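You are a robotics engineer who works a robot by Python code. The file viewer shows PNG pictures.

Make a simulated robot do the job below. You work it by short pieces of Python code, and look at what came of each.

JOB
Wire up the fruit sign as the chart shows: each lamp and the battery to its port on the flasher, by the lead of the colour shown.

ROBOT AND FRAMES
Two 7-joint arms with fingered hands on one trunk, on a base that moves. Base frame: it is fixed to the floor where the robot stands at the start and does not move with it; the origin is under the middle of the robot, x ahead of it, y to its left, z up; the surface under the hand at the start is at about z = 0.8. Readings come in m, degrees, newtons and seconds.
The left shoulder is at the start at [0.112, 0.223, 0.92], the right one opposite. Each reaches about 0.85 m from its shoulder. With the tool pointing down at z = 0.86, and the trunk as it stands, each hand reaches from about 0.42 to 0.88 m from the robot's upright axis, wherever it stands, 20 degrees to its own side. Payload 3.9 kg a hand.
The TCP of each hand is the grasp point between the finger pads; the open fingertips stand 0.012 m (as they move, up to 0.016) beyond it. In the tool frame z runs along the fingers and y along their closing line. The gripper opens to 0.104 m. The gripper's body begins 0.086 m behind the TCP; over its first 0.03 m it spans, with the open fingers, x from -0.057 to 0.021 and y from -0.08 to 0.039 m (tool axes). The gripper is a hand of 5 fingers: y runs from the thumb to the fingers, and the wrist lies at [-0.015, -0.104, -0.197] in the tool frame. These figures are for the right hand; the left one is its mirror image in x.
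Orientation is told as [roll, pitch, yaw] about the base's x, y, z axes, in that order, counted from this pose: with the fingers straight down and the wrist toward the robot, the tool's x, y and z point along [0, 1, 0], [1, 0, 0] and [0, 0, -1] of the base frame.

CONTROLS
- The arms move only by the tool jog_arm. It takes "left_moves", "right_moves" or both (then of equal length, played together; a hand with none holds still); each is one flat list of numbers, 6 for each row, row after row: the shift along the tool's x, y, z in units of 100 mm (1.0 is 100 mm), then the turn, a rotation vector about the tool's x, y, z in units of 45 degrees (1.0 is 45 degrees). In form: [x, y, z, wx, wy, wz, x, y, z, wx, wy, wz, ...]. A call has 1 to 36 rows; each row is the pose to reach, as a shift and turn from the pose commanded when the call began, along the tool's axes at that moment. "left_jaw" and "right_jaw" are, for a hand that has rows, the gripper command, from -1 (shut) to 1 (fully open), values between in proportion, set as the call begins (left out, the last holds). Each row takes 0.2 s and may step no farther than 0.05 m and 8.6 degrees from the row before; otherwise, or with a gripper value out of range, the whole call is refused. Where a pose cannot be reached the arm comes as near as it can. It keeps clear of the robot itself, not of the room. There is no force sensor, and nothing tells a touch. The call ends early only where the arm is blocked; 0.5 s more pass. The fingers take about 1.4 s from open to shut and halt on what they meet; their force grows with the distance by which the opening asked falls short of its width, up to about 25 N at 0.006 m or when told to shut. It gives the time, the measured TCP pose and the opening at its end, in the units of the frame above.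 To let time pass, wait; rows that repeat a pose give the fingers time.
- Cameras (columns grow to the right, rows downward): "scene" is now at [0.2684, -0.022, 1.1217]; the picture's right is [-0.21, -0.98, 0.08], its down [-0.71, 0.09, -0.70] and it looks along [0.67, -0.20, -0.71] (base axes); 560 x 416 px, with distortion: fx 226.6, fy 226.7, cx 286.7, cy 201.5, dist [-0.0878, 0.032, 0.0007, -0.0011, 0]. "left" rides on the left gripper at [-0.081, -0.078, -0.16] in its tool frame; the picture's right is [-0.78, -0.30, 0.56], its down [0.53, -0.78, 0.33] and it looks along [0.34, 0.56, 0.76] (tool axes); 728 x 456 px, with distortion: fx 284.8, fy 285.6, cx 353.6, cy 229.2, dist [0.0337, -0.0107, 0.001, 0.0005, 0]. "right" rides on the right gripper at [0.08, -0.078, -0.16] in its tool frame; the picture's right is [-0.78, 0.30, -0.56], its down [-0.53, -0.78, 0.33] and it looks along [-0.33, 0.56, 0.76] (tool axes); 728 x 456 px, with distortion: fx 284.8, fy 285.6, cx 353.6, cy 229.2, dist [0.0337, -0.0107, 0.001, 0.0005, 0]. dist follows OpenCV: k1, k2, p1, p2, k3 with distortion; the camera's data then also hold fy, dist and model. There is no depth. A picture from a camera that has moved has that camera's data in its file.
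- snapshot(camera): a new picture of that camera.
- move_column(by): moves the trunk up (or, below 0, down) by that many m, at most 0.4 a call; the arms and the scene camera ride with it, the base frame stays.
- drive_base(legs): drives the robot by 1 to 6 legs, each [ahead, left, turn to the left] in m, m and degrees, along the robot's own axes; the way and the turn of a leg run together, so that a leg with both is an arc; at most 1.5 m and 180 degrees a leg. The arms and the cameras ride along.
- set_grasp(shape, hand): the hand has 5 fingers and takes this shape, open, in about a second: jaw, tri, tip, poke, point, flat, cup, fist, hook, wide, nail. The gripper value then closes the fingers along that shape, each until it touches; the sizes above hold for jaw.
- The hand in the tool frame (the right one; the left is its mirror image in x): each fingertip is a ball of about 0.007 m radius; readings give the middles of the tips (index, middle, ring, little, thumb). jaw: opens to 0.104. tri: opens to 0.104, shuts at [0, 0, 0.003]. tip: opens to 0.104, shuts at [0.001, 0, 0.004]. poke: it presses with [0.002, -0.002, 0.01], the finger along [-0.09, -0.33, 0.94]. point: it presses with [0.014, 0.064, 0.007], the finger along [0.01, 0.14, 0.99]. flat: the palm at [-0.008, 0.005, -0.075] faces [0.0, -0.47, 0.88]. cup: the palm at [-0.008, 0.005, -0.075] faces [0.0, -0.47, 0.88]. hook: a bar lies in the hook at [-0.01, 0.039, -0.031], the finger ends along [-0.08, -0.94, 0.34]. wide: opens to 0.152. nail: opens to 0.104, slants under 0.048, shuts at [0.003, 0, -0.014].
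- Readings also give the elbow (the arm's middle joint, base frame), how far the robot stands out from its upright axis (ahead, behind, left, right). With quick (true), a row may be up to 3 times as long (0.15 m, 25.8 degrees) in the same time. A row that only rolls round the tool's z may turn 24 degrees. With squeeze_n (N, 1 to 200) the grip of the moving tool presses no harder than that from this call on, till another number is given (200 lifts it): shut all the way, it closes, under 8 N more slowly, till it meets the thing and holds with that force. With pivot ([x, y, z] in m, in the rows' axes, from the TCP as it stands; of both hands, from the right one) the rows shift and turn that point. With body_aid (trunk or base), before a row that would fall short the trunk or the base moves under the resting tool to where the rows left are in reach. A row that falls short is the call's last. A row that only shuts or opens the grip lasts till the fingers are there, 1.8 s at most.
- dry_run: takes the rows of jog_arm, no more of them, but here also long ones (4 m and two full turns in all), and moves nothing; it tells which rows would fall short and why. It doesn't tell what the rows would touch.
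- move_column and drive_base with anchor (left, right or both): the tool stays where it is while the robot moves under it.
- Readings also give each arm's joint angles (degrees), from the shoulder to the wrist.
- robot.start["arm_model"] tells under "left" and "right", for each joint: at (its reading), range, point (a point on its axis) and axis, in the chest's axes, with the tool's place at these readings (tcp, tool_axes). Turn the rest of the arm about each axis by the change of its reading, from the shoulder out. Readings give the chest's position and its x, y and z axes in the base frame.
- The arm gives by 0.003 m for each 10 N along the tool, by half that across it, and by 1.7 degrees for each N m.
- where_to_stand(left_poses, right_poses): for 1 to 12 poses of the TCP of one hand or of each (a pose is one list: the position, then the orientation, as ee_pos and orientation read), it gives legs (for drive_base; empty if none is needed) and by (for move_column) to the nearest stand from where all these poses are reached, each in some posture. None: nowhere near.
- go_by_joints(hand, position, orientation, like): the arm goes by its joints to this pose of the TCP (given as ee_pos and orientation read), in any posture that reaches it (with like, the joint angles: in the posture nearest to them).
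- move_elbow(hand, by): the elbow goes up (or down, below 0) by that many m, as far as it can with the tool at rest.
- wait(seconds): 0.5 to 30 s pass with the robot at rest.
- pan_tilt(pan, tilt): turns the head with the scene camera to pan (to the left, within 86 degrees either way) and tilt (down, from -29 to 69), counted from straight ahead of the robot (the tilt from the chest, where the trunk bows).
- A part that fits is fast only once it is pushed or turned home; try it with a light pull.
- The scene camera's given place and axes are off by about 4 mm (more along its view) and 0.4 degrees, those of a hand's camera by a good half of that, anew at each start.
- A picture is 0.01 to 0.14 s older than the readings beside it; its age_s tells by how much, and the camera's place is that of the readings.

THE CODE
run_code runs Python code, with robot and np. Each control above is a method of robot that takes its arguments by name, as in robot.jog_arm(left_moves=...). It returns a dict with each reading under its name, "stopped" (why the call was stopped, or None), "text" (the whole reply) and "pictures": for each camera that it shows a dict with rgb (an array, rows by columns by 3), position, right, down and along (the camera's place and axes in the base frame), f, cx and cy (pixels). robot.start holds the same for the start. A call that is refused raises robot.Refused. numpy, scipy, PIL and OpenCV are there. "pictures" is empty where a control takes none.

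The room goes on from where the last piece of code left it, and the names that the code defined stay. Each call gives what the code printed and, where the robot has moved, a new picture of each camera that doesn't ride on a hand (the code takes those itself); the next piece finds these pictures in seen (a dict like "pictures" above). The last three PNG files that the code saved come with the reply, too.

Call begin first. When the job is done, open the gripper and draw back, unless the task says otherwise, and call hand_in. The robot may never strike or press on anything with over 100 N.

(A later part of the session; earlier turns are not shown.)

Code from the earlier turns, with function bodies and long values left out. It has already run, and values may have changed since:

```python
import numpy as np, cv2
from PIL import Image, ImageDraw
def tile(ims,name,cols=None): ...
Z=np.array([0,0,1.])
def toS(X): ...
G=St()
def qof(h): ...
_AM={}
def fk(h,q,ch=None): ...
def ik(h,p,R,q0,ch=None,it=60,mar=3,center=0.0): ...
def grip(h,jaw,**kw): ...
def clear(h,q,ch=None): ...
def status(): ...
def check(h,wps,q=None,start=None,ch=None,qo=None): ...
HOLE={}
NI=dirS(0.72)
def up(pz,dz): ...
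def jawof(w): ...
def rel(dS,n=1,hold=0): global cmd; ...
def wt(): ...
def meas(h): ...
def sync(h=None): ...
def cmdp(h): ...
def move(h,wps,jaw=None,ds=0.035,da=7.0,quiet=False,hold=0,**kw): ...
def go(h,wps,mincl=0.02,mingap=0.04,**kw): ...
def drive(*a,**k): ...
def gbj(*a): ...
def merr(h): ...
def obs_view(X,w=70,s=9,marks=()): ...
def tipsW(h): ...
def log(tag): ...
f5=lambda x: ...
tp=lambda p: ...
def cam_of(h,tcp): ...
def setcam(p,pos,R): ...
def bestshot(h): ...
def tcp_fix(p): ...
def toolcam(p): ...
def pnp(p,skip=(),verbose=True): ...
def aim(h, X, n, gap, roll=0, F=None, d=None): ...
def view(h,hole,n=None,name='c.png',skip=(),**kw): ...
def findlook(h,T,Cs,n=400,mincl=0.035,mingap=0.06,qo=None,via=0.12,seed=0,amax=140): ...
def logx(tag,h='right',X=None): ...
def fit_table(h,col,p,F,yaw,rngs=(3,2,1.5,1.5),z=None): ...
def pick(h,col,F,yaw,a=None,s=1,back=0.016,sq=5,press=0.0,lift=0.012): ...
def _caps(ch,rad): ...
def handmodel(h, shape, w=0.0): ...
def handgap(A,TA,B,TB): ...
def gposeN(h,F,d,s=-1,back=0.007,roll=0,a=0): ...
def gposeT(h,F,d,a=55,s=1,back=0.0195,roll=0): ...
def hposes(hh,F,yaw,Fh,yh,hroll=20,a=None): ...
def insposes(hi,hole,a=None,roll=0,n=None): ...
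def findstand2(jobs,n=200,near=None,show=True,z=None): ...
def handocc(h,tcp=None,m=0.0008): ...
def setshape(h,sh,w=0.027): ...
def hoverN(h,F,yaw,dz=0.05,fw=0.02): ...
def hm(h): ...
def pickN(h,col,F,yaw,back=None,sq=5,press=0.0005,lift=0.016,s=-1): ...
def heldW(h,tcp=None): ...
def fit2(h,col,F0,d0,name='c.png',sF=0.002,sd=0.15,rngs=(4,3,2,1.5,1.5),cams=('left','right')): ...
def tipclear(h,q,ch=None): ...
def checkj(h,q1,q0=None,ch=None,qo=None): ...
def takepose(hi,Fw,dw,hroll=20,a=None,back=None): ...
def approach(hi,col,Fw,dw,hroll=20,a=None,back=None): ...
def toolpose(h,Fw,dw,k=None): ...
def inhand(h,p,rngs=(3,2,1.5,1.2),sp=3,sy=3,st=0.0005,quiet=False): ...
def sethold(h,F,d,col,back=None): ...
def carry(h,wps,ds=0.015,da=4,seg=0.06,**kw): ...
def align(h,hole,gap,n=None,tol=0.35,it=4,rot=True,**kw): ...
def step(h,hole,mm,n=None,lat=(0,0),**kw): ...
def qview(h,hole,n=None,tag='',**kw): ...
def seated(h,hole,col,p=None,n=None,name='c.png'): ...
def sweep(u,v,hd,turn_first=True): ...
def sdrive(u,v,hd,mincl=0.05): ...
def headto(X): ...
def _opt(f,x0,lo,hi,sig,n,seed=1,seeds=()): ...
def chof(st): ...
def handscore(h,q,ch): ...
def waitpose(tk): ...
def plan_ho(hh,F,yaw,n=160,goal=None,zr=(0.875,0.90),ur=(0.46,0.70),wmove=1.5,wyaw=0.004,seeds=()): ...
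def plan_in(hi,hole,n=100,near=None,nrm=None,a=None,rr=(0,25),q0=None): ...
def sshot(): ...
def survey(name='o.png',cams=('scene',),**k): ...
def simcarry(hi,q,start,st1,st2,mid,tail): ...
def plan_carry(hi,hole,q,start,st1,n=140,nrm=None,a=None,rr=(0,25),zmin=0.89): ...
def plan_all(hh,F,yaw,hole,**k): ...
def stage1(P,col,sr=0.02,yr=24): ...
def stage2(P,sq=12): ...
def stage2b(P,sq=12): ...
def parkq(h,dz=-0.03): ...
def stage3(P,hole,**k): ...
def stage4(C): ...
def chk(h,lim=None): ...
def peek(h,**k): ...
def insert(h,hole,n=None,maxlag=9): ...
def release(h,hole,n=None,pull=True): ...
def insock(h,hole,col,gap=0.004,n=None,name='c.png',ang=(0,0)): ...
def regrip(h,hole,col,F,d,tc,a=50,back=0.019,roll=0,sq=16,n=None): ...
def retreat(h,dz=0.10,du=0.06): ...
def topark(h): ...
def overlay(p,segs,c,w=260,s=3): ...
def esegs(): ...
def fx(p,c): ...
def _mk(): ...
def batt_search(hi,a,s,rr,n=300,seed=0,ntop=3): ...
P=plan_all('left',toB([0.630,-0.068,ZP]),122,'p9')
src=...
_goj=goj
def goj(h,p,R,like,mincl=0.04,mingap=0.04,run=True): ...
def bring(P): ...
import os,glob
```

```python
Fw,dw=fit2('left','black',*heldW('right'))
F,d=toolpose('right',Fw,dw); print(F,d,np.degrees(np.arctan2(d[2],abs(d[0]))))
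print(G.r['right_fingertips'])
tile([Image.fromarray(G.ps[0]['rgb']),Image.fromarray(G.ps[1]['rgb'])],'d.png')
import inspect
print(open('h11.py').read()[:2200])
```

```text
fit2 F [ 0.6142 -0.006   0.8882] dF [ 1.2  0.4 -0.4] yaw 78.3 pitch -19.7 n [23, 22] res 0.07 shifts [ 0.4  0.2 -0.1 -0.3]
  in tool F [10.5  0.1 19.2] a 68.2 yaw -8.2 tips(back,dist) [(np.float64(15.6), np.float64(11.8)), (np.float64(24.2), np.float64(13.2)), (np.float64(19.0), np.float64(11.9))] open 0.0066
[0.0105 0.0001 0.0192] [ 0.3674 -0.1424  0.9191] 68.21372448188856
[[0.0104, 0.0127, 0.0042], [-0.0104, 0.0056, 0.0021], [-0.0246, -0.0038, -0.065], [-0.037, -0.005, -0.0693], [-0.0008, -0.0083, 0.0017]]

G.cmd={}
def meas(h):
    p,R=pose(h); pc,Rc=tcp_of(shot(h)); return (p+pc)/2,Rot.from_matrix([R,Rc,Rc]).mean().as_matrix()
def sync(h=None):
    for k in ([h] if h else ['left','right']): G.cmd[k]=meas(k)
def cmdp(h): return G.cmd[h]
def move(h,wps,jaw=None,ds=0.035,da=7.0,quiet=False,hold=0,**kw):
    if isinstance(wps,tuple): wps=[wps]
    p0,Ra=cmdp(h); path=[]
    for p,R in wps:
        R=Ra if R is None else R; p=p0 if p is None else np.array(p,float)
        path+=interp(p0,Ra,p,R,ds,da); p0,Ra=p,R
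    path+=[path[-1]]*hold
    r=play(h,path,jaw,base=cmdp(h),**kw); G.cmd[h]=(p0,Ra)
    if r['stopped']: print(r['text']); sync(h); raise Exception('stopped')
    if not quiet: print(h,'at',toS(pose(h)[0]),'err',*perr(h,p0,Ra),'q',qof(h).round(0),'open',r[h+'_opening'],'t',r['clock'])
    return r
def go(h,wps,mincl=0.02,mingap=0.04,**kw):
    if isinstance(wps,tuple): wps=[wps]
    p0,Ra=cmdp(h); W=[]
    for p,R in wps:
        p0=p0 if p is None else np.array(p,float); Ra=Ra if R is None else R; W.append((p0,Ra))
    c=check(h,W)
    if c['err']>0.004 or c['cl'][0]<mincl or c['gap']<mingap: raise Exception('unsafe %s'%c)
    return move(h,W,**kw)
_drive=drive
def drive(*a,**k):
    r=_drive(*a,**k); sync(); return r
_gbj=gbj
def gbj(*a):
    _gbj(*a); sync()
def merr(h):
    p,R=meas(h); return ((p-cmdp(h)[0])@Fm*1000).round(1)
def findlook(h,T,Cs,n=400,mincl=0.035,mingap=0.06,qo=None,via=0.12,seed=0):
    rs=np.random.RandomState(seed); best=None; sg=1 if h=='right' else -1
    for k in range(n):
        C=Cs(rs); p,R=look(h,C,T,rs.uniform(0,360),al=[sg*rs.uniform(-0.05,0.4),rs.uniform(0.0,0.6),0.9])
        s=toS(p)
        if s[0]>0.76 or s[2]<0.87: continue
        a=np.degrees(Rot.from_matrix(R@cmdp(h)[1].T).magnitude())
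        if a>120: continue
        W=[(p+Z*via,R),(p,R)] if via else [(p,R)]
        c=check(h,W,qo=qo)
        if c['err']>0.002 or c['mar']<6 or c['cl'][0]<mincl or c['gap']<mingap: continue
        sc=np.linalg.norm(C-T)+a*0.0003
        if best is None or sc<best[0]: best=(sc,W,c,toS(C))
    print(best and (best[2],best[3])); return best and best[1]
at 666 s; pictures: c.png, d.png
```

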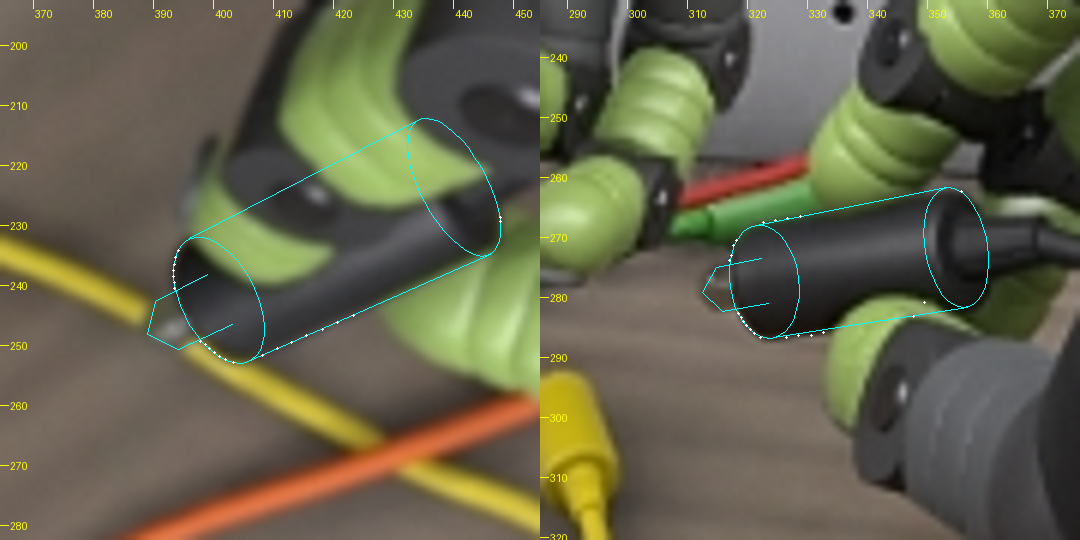

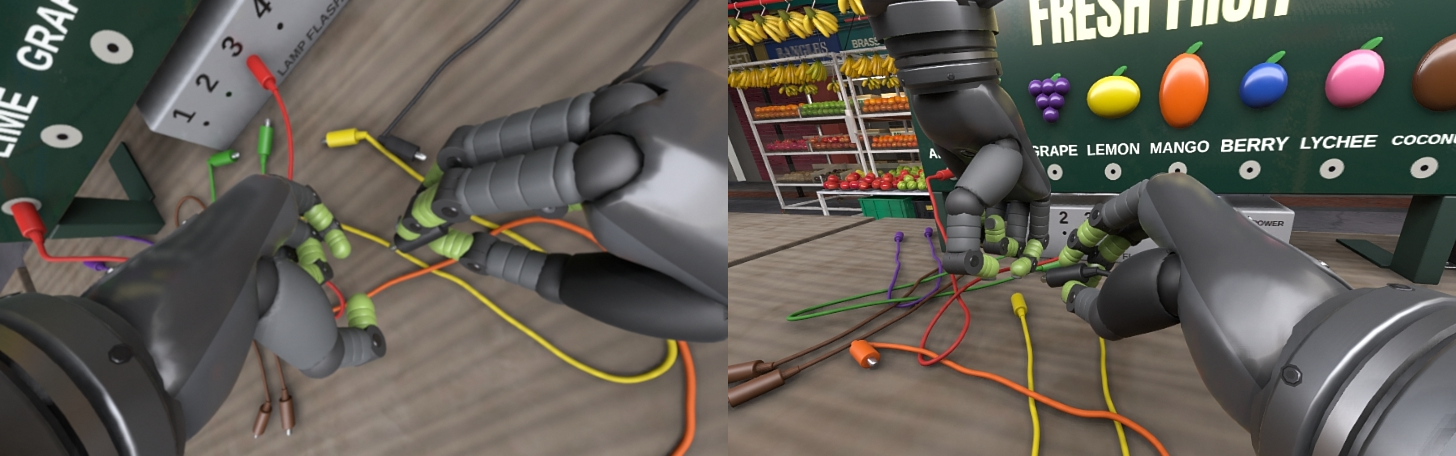

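```python
sethold('right',F,d,'black'); im=peek('right')
C=stage3(P,'p9')
```

```text
inhand dx [-0.7 -0.4  0.1] rot [ 2.9 -0.6] n 40 res 0.11 open 0.0066
  goj left [ 67.  81. -35. 131.  76. -73.  94.] 0.0 {'cl': (0.133, 'palm-sign'), 'tip': 0.143, 'gap': 0.1, 'self': np.float64(0.213)}
left gbj [0.5301 0.1695 1.2125] [ 71.  82. -40. 131.  76. -72.  94.] t 670.3
  inhand dx [-0.6 -0.1  0. ] rot [-0.2 -1.2] n 38 res 0.1 open 0.0066
carry: stand [ 0.102  0.16  -0.628] roll 8 mid [ 0.651 -0.091  0.911] 48 score 0.82
     right [ 40.  14. -50.  76.  12. -22. 106.] (0.106, 'flange-table')
     right [  6.  45. -19. 105.   7. -21. 120.] (0.106, 'flange-table')
     right [ 19.   3.   6.  80. -45. -38. 134.] (0.063, 'flange-table')
     right [ 36.   2.   7.  52. -62. -31. 151.] (0.043, 'flange-table')
at 670 s; pictures: scene
```

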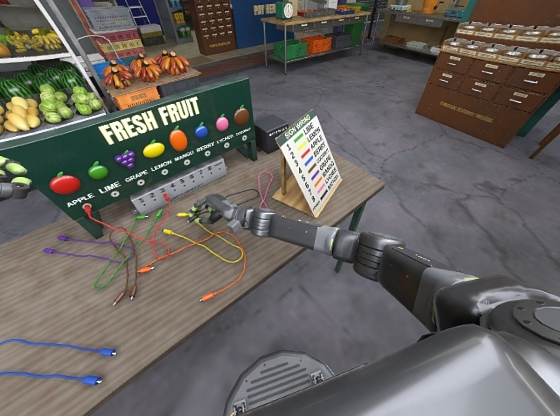

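```python
stage4(C)
```

```text
carry check {'q': array([ 29.7692,   2.1698, -35.2949,  76.6974,  -2.4446, -31.606 , 101.2219]), 'err': np.float64(0.0), 'mar': 25, 'cl': (0.082, 'flange-table'), 'gap': 0.276}
  inhand dx [-0.7 -0.1  0.1] rot [-4.9 -0.3] n 38 res 0.11 open 0.0065
  inhand dx [-0.7  0.1  0.1] rot [-6.1 -0.5] n 36 res 0.05 open 0.0064
  inhand dx [-0.7  0.1  0.1] rot [-6.8 -0.3] n 38 res 0.1 open 0.0064
  t 678.0 [ 30.   3. -37.  78.  -4. -33. 104.]
base [ 0.105  0.16  -0.5  ] t 684.1
  inhand dx [-0.8  0.2  0. ] rot [-8.7 -0.2] n 37 res 0.1 open 0.0063
  carry check {'q': array([ 34.4189,  -4.2278,  15.2042,  47.9493, -87.0903, -34.6309, 171.3165]), 'err': np.float64(0.0001), 'mar': 1, 'cl': (0.029, 'flange-table'), 'gap': 0.412}
  inhand dx [-1.   0.3 -0.1] rot [-10.4  -0.9] n 36 res 0.11 open 0.0063
  inhand dx [-0.6  0.7 -0.4] rot [-4.4  1.6] n 32 res 0.12 open 0.0054
  inhand dx [-1.   0.4  0. ] rot [-14.1   0.8] n 35 res 0.09 open 0.0055
Traceback (most recent call last):
  File "code101", line 1, in <module>
    stage4(C)
    ~~~~~~^^^
Exception: plug moved in the hand
at 691 s; pictures: scene, carry.png, bad.png
```

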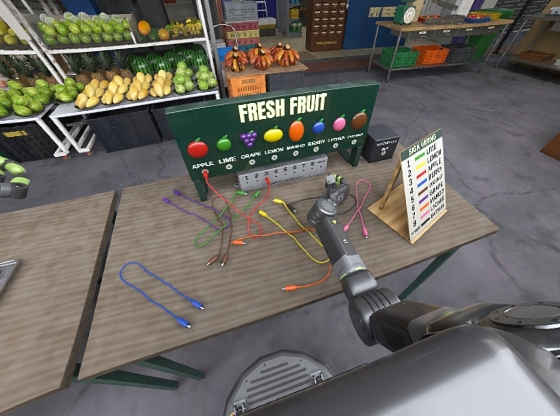

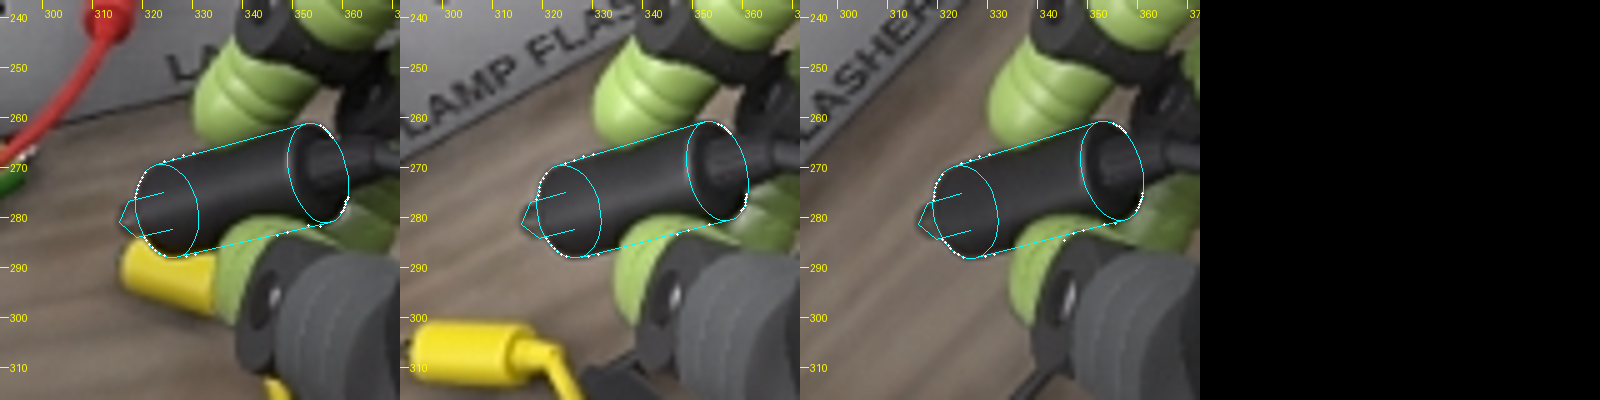

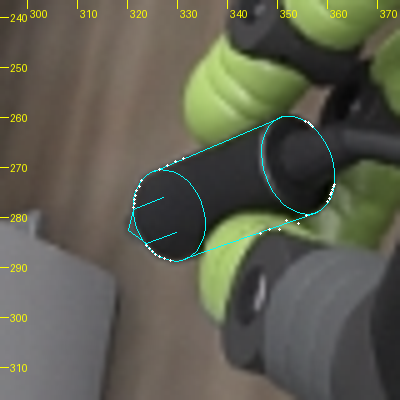

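```python
status(); print(G.r['right_fingertips'])
H=G.held['right']; print(H['Fc'],H['dc'],np.degrees(np.arctan2(H['dc'][2],H['dc'][0])))
M=hm('right')
for roll in range(-30,181,15):
    p,R=aim('right',HOLE['p9'],NI,0.004,roll)
    W=M[0]@R.T+p; z=(W[:,2]-M[1]); i=z.argmin()
    wr=p+R@np.array([-0.015,-0.104,-0.197])
    print(roll,'low %.1f mm'%((z[i]-0.8)*1000),M[0][i].round(3),'wrist',toS(wr).round(3))
print(_AM['right'][5])
```

```text
base [ 0.105  0.16  -0.5  ] chest z 1.2221 gap 0.432
  left [0.5238 0.4287 1.2134] [ 71.  82. -40. 131.  76. -72.  94.] (0.39, 'elbow-table') open 0.0279
  right [ 0.732  -0.2098  0.8606] [ 21.   3.  -1.  71. -62. -46. 160.] (0.05, 'flange-table') open 0.0055
[[0.0104, 0.0133, 0.0047], [-0.0104, 0.0026, 0.0012], [-0.0252, -0.004, -0.0662], [-0.037, -0.005, -0.0693], [-0.0011, -0.0072, 0.0012]]
[0.0058 0.0009 0.0195] [ 0.1309 -0.124   0.9836] 82.41910310607422
-30 low -58.1 mm [-0.015 -0.104 -0.197] wrist [ 0.622 -0.098  0.788]
-15 low -25.5 mm [-0.015 -0.104 -0.197] wrist [ 0.622 -0.087  0.821]
0 low -4.2 mm [-0.04   0.02  -0.083] wrist [ 0.622 -0.086  0.855]
15 low -4.4 mm [-0.04   0.02  -0.083] wrist [ 0.622 -0.093  0.888]
30 low -2.5 mm [-0.043  0.022 -0.049] wrist [ 0.622 -0.108  0.919]
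45 low 1.5 mm [-0.043  0.022 -0.049] wrist [ 0.622 -0.131  0.944]
60 low 7.4 mm [-0.04   0.02  -0.083] wrist [ 0.623 -0.16   0.963]
75 low 13.4 mm [-0.026  0.027 -0.039] wrist [ 0.623 -0.192  0.974]
90 low 15.3 mm [ 0.01   0.029 -0.037] wrist [ 0.624 -0.226  0.976]
105 low 13.1 mm [ 0.01   0.029 -0.037] wrist [ 0.624 -0.26   0.969]
120 low 12.5 mm [ 0.01   0.029 -0.037] wrist [ 0.624 -0.291  0.953]
135 low 12.2 mm [ 0.012  0.026 -0.072] wrist [ 0.625 -0.316  0.93 ]
150 low -14.4 mm [ 0.086 -0.087 -0.172] wrist [ 0.625 -0.335  0.902]
165 low -51.1 mm [ 0.086 -0.087 -0.172] wrist [ 0.625 -0.346  0.869]
180 low -82.6 mm [ 0.086 -0.087 -0.172] wrist [ 0.625 -0.347  0.835]
[[ -66.  170.]
 [ -23.  147.]
 [-147.  147.]
 [   2.  144.]
 [-164.  164.]
 [-115.  115.]
 [-172.  172.]]
at 691 s; pictures: none, as the robot has not moved
```

```python
sethold('right',H['Fc'],H['dc'],'black')
for roll in (60,75,90):
    W=[aim('right',HOLE['p9']+Z*0.025,NI,0.06,roll),aim('right',HOLE['p9'],NI,0.028,roll),aim('right',HOLE['p9'],NI,0.004,roll)]
    c=check('right',W); print(roll,c)
    for r2 in (10,30,50,roll):
        c2=check('right',[gposeT('right',HOLE['p9']-NI*0.005,NI,48,1,0.019,r2)],q=c['q'],start=W[-1]); 
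        p,R=gposeT('right',HOLE['p9']-NI*0.005,NI,48,1,0.019,r2); Wm=M[0]@R.T+p
        print('      regrip roll',r2,c2['q'].round(0),c2['err'],c2['mar'],c2['cl'],'low',round(((Wm[:,2]-M[1]).min()-0.8)*1000,1))
```

```text
60 {'q': array([ 38.3725,   3.5042,  13.8389,  53.6945, -11.5547, -42.4578, 148.3281]), 'err': np.float64(0.0001), 'mar': 16, 'cl': (0.035, 'palm-table'), 'gap': 0.43}
      regrip roll 10 [ 43.  10.  -7.  50. -24. -53. 120.] 0.0 28 (0.04, 'palm-table') low 29.0
      regrip roll 30 [ 45.  13.  -1.  48.  -0. -54. 111.] 0.0 29 (0.04, 'palm-table') low 26.2
      regrip roll 50 [ 48.  16.   5.  40.  21. -55. 103.] 0.0002 30 (0.039, 'palm-table') low 21.2
      regrip roll 60 [ 52.  18.   8.  31.  31. -55.  97.] 0.0002 29 (0.03, 'fore-easel') low 17.1
75 {'q': array([ 40.2135,   4.8098,  18.9362,  52.8434,   4.2659, -47.754 , 142.6771]), 'err': np.float64(0.0001), 'mar': 17, 'cl': (0.039, 'palm-table'), 'gap': 0.43}
      regrip roll 10 [ 43.  11.  -8.  50. -23. -53. 121.] 0.0 29 (0.041, 'palm-table') low 29.0
      regrip roll 30 [ 45.  13.  -1.  48.  -1. -54. 111.] 0.0 30 (0.041, 'palm-table') low 26.2
      regrip roll 50 [ 49.  16.   7.  40.  19. -55. 102.] 0.0 30 (0.04, 'palm-table') low 21.2
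      regrip roll 75 [ 60.  21.  16.  13.  41. -55.  87.] 0.0076 11 (0.005, 'fore-easel') low 12.1
90 {'q': array([ 42.9061,   6.4263,  24.9177,  48.9462,  17.0999, -53.0032, 138.8511]), 'err': np.float64(0.0001), 'mar': 17, 'cl': (0.017, 'cam-easel'), 'gap': 0.43}
      regrip roll 10 [ 43.  11.  -9.  50. -22. -53. 121.] 0.0 30 (0.043, 'palm-table') low 29.0
      regrip roll 30 [ 45.  13.  -0.  48.  -1. -54. 111.] 0.0 31 (0.043, 'palm-table') low 26.2
      regrip roll 50 [ 49.  15.   9.  40.  18. -56. 101.] 0.0 31 (0.042, 'palm-table') low 21.2
      regrip roll 90 [ 63.  23.  24.   2.  47. -60.  82.] 0.0314 0 (-0.009, 'fore-easel') low 5.8
at 691 s; pictures: none, as the robot has not moved
```

```python
C['roll']=70
W=[aim('right',HOLE['p9']+Z*0.025,NI,0.06,70)]
print(check('right',W))
move('right',W,ds=0.015,da=7,squeeze_n=9); peek('right',sp=5)
move('right',[aim('right',HOLE['p9']+Z*0.004,NI,0.026,70)],ds=0.015,da=5,quiet=True); peek('right',sp=5)
align('right','p9',0.017,it=1)
tile([G.vim,Image.fromarray(G.lastp['rgb'])],'c.png'); print(G.r['right_fingertips'])
```

```text
{'q': array([ 28.8802,   2.6901,  17.9617,  76.0478,   1.3611, -57.954 , 143.3183]), 'err': np.float64(0.0), 'mar': 17, 'cl': (0.052, 'cam-easel'), 'gap': 0.43}
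right at [ 0.753  -0.2095  0.8693] err [ 2.8  1.3 -2.6] 0.4 q [ 29.   3.  18.  76.   2. -58. 143.] open 0.0035 t 695.5
  inhand dx [ 1.4  0.2 -0.2] rot [-4.3  2.5] n 32 res 0.07 open 0.0035
  inhand dx [ 1.4  0.2 -0.2] rot [-4.5  2.7] n 31 res 0.05 open 0.0035
  pnp ['lychee', 'p5', 'p6', 'p7', 'p8', 'p9'] shift [-0.5  0.  -0.5] rot [-0.13  0.14 -0.04] res 0.1
  inhand dx [ 1.4  0.2 -0.2] rot [-4.3  2.6] n 32 res 0.06 open 0.0035
  tip-hole (in,left,up) [-13.26   2.05   1.32] face gap 23.06 dir [-0.  -0.4] lag [ 2.9  2.  -2.4]
  pnp ['lychee', 'p5', 'p6', 'p7', 'p8', 'p9'] shift [-0.6  1.  -0.4] rot [-0.07  0.1  -0.01] res 0.16
  inhand dx [ 1.4  0.2 -0.2] rot [-4.4  2.6] n 31 res 0.06 open 0.0035
  tip-hole (in,left,up) [-8.02 -0.71 -1.05] face gap 17.82 dir [ 0.  -0.4] lag [ 2.1  1.3 -3.5]
[[0.0104, 0.0133, 0.0047], [-0.0089, 0.0024, 0.0011], [-0.0252, -0.004, -0.0662], [-0.037, -0.005, -0.0693], [-0.001, -0.0074, 0.0023]]
at 698 s; pictures: scene, c.png
```

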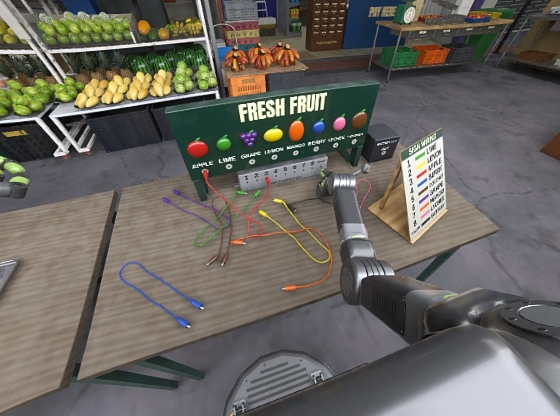

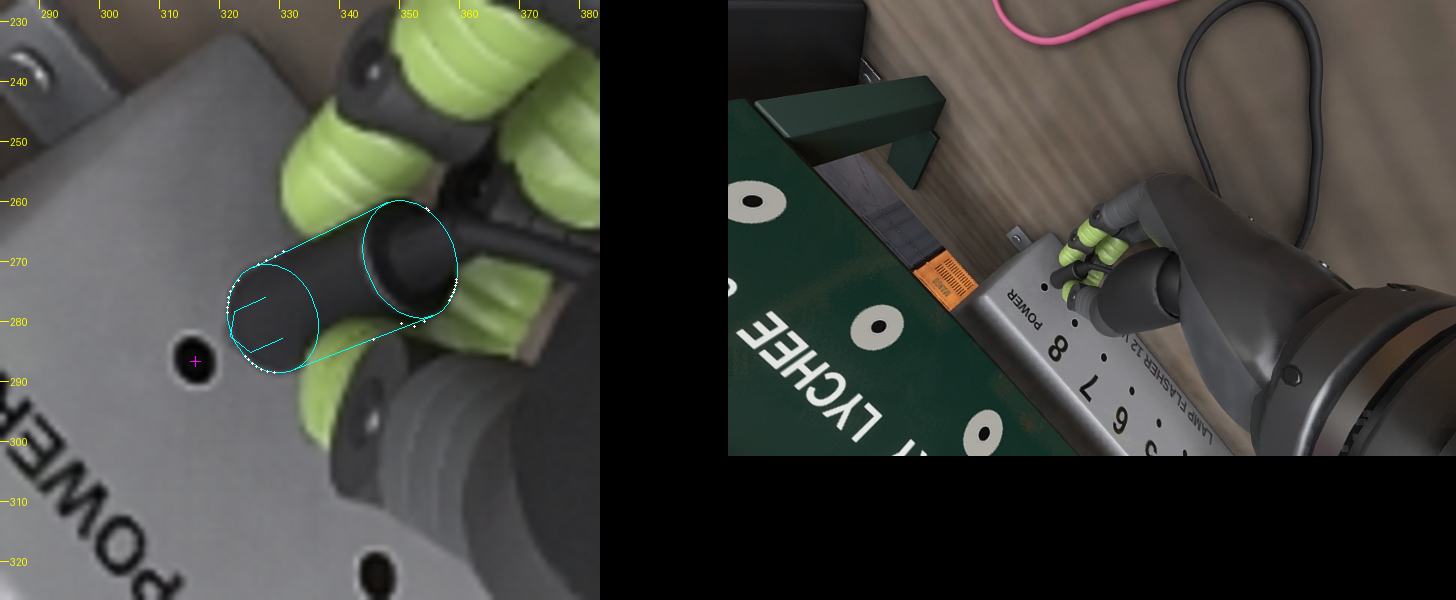

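```python
align('right','p9',0.0125)
def halfin(h,hole,n=None,maxlag=3.5,stop=5.2):
    G.sims=[]; L=qview(h,hole,n,tag='start'); l0=L['lag'][0]; x0=L['x'][0]; G.l0=l0
    for k in range(14):
        lat=(0,0)
        if L['gap']>10.3: lat=tuple(np.clip(-0.6*L['tip'][1:],-0.8,0.8))
        g=L['gap']; L=step(h,hole,1.5,n,lat); lag=l0-L['lag'][0]
        if L['gap']<stop: break
        if lag>maxlag or x0-L['x'][0]>0.003 or np.abs(L['tip'][1:]).max()>2.5: print('  lag, slip or drift'); break
    tile(G.sims[-8:],'c.png',cols=4); return L['gap']
g=halfin('right','p9')
```

```text
pnp ['lychee', 'p5', 'p6', 'p7', 'p8', 'p9'] shift [-0.6  1.  -0.4] rot [-0.07  0.1  -0.01] res 0.16
  inhand dx [ 1.4  0.2 -0.2] rot [-4.3  2.6] n 31 res 0.06 open 0.0035
  tip-hole (in,left,up) [-8.01 -0.72 -1.05] face gap 17.81 dir [ 0.  -0.4] lag [ 2.1  1.3 -3.5]
  pnp ['lychee', 'p5', 'p6', 'p7', 'p8'] shift [-0.  -0.5 -0.4] rot [-0.13  0.08 -0.08] res 0.1
  inhand dx [ 1.4  0.2 -0.2] rot [-4.5  2.4] n 30 res 0.06 open 0.0035
  tip-hole (in,left,up) [-3.46  0.83  0.48] face gap 13.26 dir [ 0.2 -0.2] lag [ 1.4  2.1 -3.1]
  pnp ['lychee', 'p5', 'p6', 'p7', 'p8'] shift [-0.1 -0.2 -0.9] rot [-0.07  0.09 -0.02] res 0.06
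  inhand dx [ 1.4  0.2 -0.2] rot [-4.4  2.7] n 30 res 0.06 open 0.0035
  tip-hole (in,left,up) [-2.1   0.66  0.49] face gap 11.9 dir [ 0.  -0.4] lag [ 2.1  2.6 -2.6]
  pnp ['lychee', 'p5', 'p6', 'p7', 'p8'] shift [-0.1 -0.2 -0.9] rot [-0.07  0.09 -0.02] res 0.06
  inhand dx [ 1.5  0.2 -0.1] rot [-4.4  2.9] n 30 res 0.07 open 0.0035
  tip-hole (in,left,up) [-2.06  0.52  0.52] face gap 11.86 dir [-0.1 -0.6] lag [ 2.5  3.  -2.1]
  pnp ['lychee', 'p5', 'p6', 'p7', 'p8'] shift [ 0.3  0.9 -0.9] rot [-0.06  0.07 -0.02] res 0.07
  inhand dx [ 1.4  0.2 -0.2] rot [-4.4  2.3] n 32 res 0.06 open 0.0035
  tip-hole (in,left,up) [-3.21 -0.28 -0.91] face gap 13.01 dir [ 0.2 -0.1] lag [ 2.   2.6 -3.3]
   start gap 13.0 tip [-0.3 -0.9] dir [ 0.2 -0.1] lag [ 2.   2.6 -3.3] slip [ 1.4  0.2 -0.2] [-4.4  2.4] holes 5 n 32 open 0.0035
   +1.5 gap 11.6 tip [-0.7  0.2] dir [ 0.  -0.5] lag [ 1.9  2.  -2.6] slip [ 1.5  0.2 -0.2] [-4.5  2.8] holes 5 n 32 open 0.0035
   +1.5 gap 10.2 tip [-1.2  0.9] dir [ 0.  -0.1] lag [ 1.8  1.1 -2. ] slip [ 1.4  0.2 -0.2] [-4.3  2.5] holes 5 n 30 open 0.0035
   +1.5 gap 9.4 tip [-0.6  0.1] dir [ 0.2 -0.2] lag [ 1.1  1.7 -2.7] slip [ 1.4  0.2 -0.2] [-4.5  2.5] holes 5 n 31 open 0.0035
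   +1.5 gap 8.5 tip [-0.3  0.1] dir [-0.6 -0.2] lag [ 0.7  2.3 -2.7] slip [ 1.2  0.2 -0.2] [-3.7  2.7] holes 5 n 30 open 0.0035
   +1.5 gap 7.8 tip [-0.3  0.4] dir [-0.5  0.1] lag [ 0.2  2.3 -2.5] slip [ 0.9  0.3 -0.2] [-3.8  2.3] holes 5 n 32 open 0.0035
   +1.5 gap 6.8 tip [-0.3  0.3] dir [-0.5 -0. ] lag [-0.2  2.3 -2.6] slip [ 0.8  0.3 -0.2] [-3.7  2.5] holes 4 n 32 open 0.0035
   +1.5 gap 6.1 tip [-0.4  0.3] dir [-0.3  0.2] lag [-0.9  2.1 -2.7] slip [ 0.6  0.2 -0.2] [-3.9  2.1] holes 4 n 32 open 0.0035
   +1.5 gap 5.5 tip [-0.3  0.3] dir [0.4 1.3] lag [-1.4  1.8 -3.2] slip [ 0.3  0.2 -0.2] [-4.1  0.9] holes 4 n 32 open 0.0035
   +1.5 gap 5.1 tip [-0.4  0.3] dir [0.7 0.4] lag [-2.4  1.4 -2.8] slip [ 0.1  0.2 -0.1] [-4.8  1.6] holes 4 n 31 open 0.0036
at 705 s; pictures: scene, c.png
```

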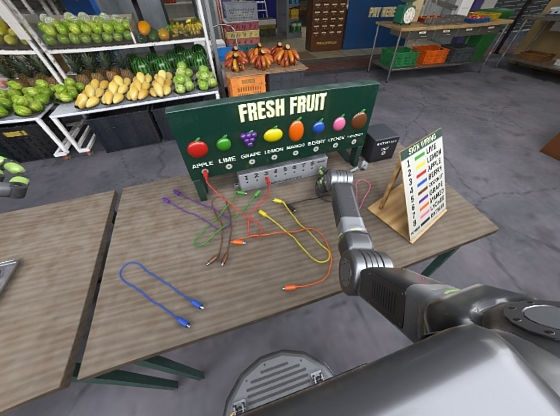

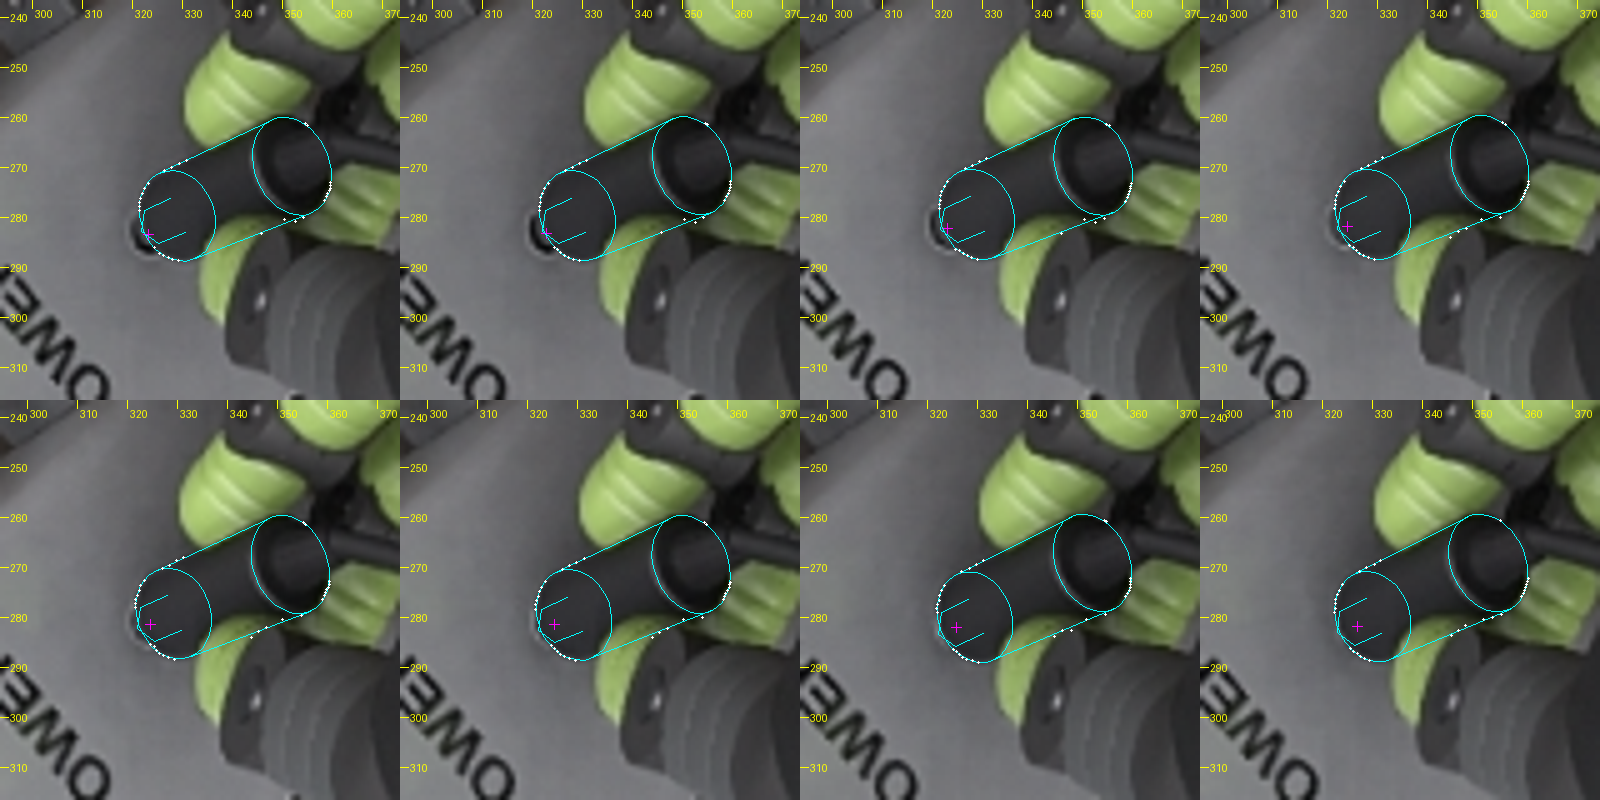

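```python
h='right'; hole='p9'; col='black'
step(h,hole,-3.0); grip(h,jawof(0.026))
F,d,tc,g=insock(h,hole,col,gap=0.005)
```

```text
-3.0 gap 5.1 tip [-0.3  0.3] dir [ 0.9 -0.4] lag [ 0.3  1.5 -2.4] slip [ 0.5  0.2 -0.1] [-5.2  2.2] holes 4 n 32 open 0.0034
  in socket p9 gap 4.5 tilt(left,up) [ 1.1 -0.5] off [-0.2 -0. ] n 49 res 0.07 holes 3
at 707 s; pictures: scene, c.png
```

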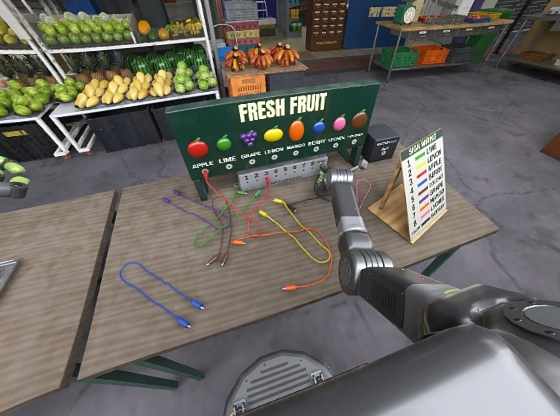

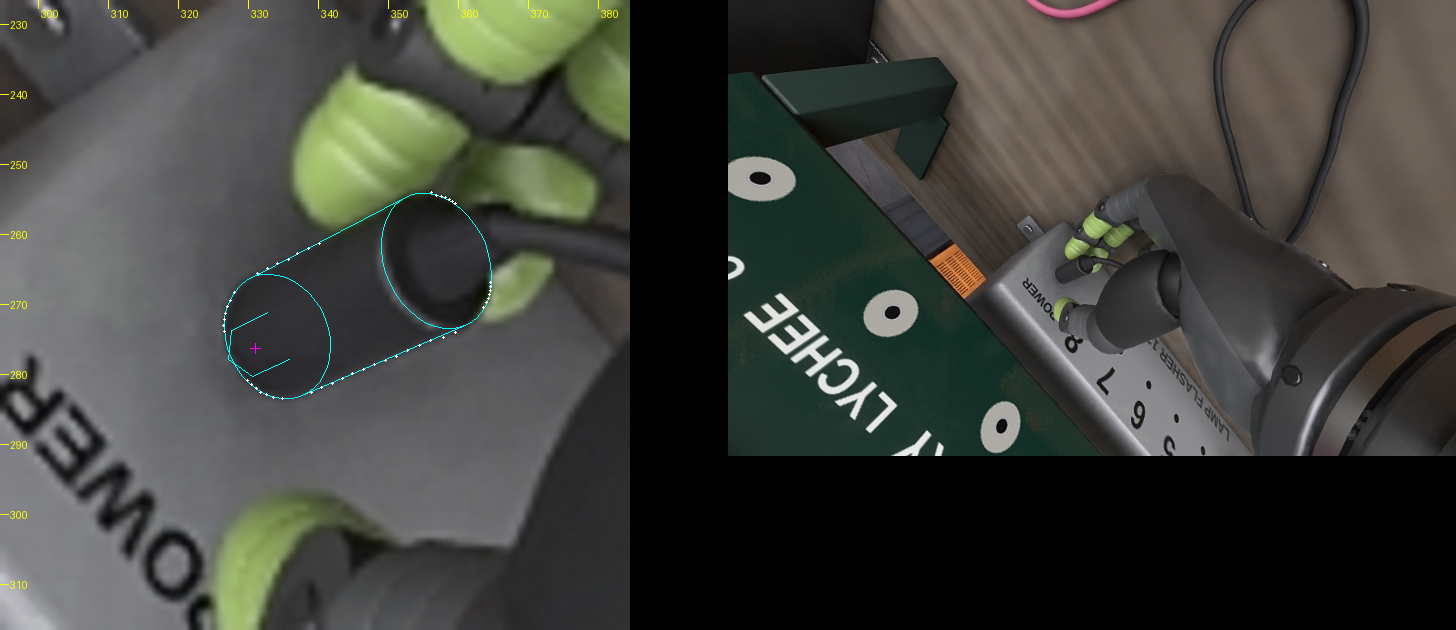

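```python
regrip(h,hole,col,F,d,tc,a=48,roll=25)
ok=insert(h,hole)
```

```text
regrip err [-3.5 -7.2 -4.4] 58.4
  in socket p9 gap 5.6 tilt(left,up) [ 8.6 -3.4] off [-0.6  0.2] n 56 res 0.11 holes 4
  regrip err [ 0.9 -3.2  5.8] 7.9
  in socket p9 gap 5.5 tilt(left,up) [ 8.7 -4. ] off [-0.6  0.2] n 56 res 0.11 holes 4
  regrip err [0.2 1.  0.1] 0.8
  in socket p9 gap 5.6 tilt(left,up) [ 8.7 -4.8] off [-0.6  0.2] n 56 res 0.1 holes 4
  in socket p9 gap 5.0 tilt(left,up) [ 3.8 -0.9] off [-0.3 -0. ] n 28 res 0.08 holes 4
  in socket p9 gap 5.1 tilt(left,up) [ 0.5 -1.4] off [-0.1  0. ] n 27 res 0.07 holes 4
  in socket p9 gap 5.3 tilt(left,up) [ 1.9 -0.9] off [-0.2  0. ] n 26 res 0.09 holes 4
  a 44 open 0.0075 [[0.0078, 0.0084, 0.0031], [-0.0078, 0.01, 0.0036]] [0.0002, -0.0126, 0.003]
   start gap 5.4 tip [-0.1  0.1] dir [ 1.8 -0.7] lag [ 1.3  1.1 -2.5] slip [-0.  0. -0.] [ 0.2 -0.1] holes 4 n 36 open 0.0075
   +1.5 gap 5.4 tip [-0.   0.1] dir [ 1.8 -0.2] lag [ 0.3  1.2 -3. ] slip [-0.6 -0.1 -0.2] [ 0.7 -0.2] holes 4 n 36 open 0.0077
   +1.5 gap 5.5 tip [-0.   0.6] dir [ 2.5 -0.8] lag [-0.6  0.8 -2. ] slip [-1.3 -0.1 -0.1] [-0.2 -0.6] holes 4 n 34 open 0.0064
   +1.5 gap 5.5 tip [-0.   0.3] dir [ 3.7 -0.6] lag [-1.5  0.1 -2.3] slip [-1.8 -0.1  0.1] [-0.5 -1.8] holes 4 n 34 open 0.0063
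   +1.5 gap 5.3 tip [-0.   0.1] dir [ 4.3 -1. ] lag [-2.5 -0.3 -2.2] slip [-2.1 -0.2  0.3] [-1.  -2.3] holes 4 n 36 open 0.0063
   +1.5 gap 4.8 tip [-0.1 -0.3] dir [ 3.6 -1.2] lag [-3.5  0.1 -2.5] slip [-2.1 -0.2  0.2] [-0.9 -1.5] holes 4 n 34 open 0.007
   +1.5 gap 4.4 tip [0.  0.1] dir [ 4.7 -1.2] lag [-4.3 -0.5 -2.1] slip [-2.4 -0.3  0.3] [-1.3 -2.5] holes 4 n 35 open 0.0071
   +1.5 gap 4.0 tip [0.1 0.6] dir [ 4.9 -1.1] lag [-4.7 -0.6 -1.8] slip [-3.1 -0.5  0.3] [-1.1 -2.7] holes 4 n 36 open 0.007
   +1.5 gap 0.0 tip [0.2 0.7] dir [ 1.5 -1.2] lag [-2.2  0.4 -1.7] slip [-3.1 -1.1  0.5] [-0.   0.5] holes 4 n 36 open 0.0072
   +1.5 gap -0.0 tip [0.1 0.7] dir [ 1.1 -1.5] lag [-3.   0.3 -1.6] slip [-3.7 -1.4  0.5] [-0.1  0.9] holes 4 n 36 open 0.0072
   +1.5 gap -0.1 tip [0.2 0.5] dir [ 1.1 -2. ] lag [-4.2  0.2 -1.5] slip [-4.  -1.5  0.6] [-0.5  1.1] holes 4 n 35 open 0.0073
  home
at 722 s; pictures: scene, c.png
```

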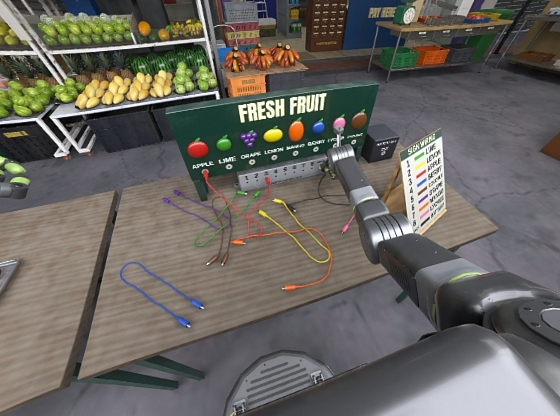

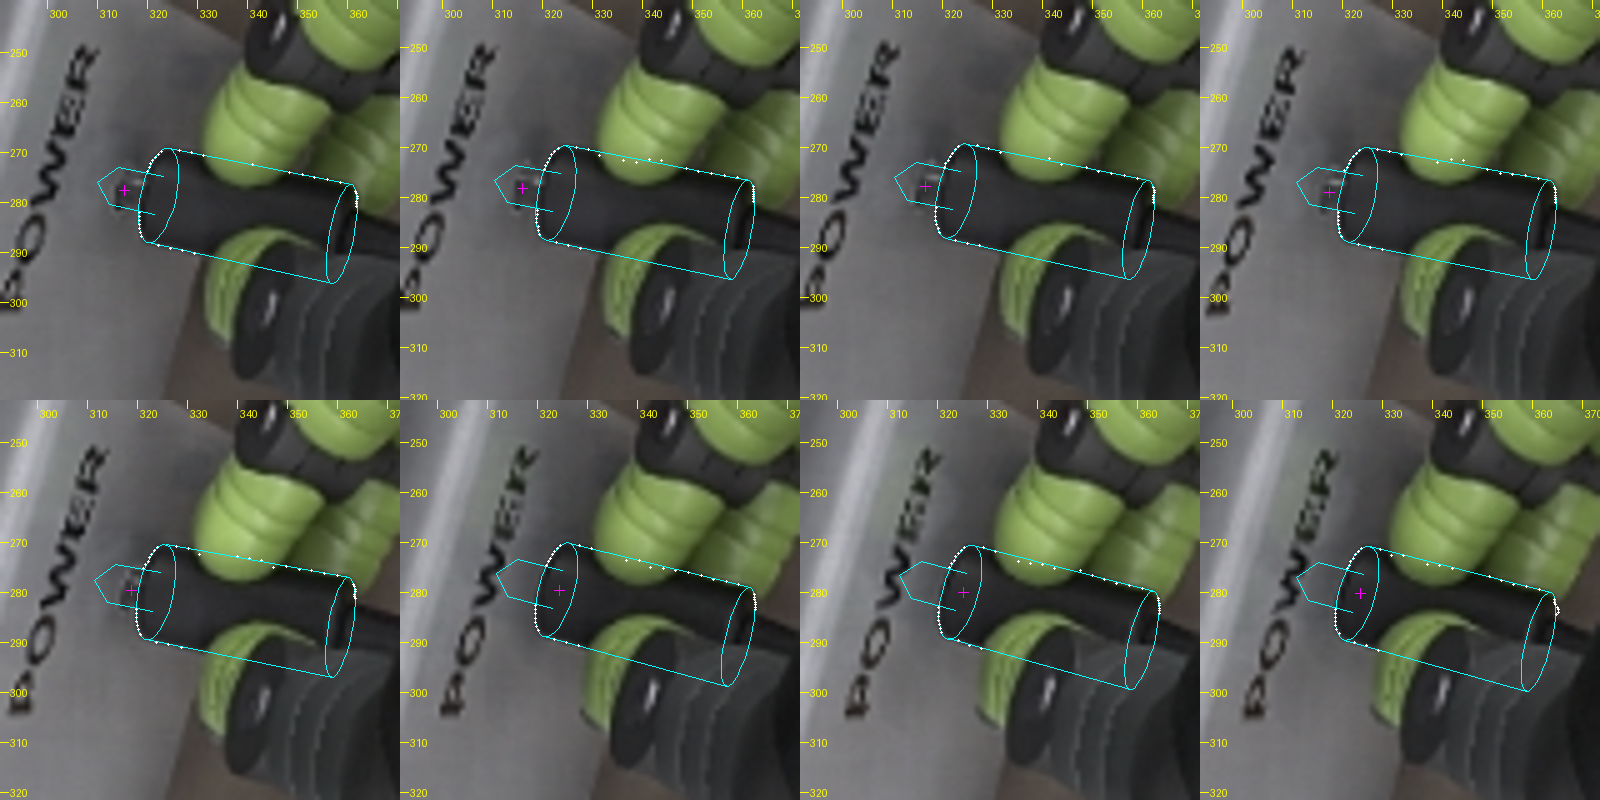

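```python
release(h,hole); retreat(h); status()
p=bestshot('right'); Image.fromarray(p['rgb']).save('d.png')
```

```text
-6.0 gap 0.1 tip [-0.1  1.1] dir [ 0.1 -1.2] lag [ 0.4  1.  -1.2] slip [-2.9 -0.8  0.4] [0.4 2. ] holes 4 n 37 open 0.0045
   -2.0 gap 0.2 tip [-0.1  1.1] dir [-0.  -1.3] lag [ 2.3  1.1 -1.2] slip [-2.8 -0.8  0.4] [0.3 2.1] holes 4 n 38 open 0.0051
  light pull: gap 0.1 -> 0.2
   +1.5 gap 0.1 tip [-0.  1.] dir [ 0.1 -1.3] lag [ 0.9  1.1 -1.3] slip [-2.8 -0.8  0.4] [0.4 1.9] holes 4 n 37 open 0.0051
  seated? p9 black gap -0.2 n 56 res 0.12 holes 6
base [ 0.105  0.16  -0.5  ] chest z 1.222 gap 0.466
  left [0.5233 0.4291 1.2121] [ 71.  82. -40. 131.  76. -72.  94.] (0.391, 'elbow-table') open 0.0279
  right [ 0.6726 -0.2301  1.0574] [  39.   25.    3.  102.   10. -103.  103.] (0.026, 'palm-easel') open 0.026
at 732 s; pictures: scene, s.png, d.png
```

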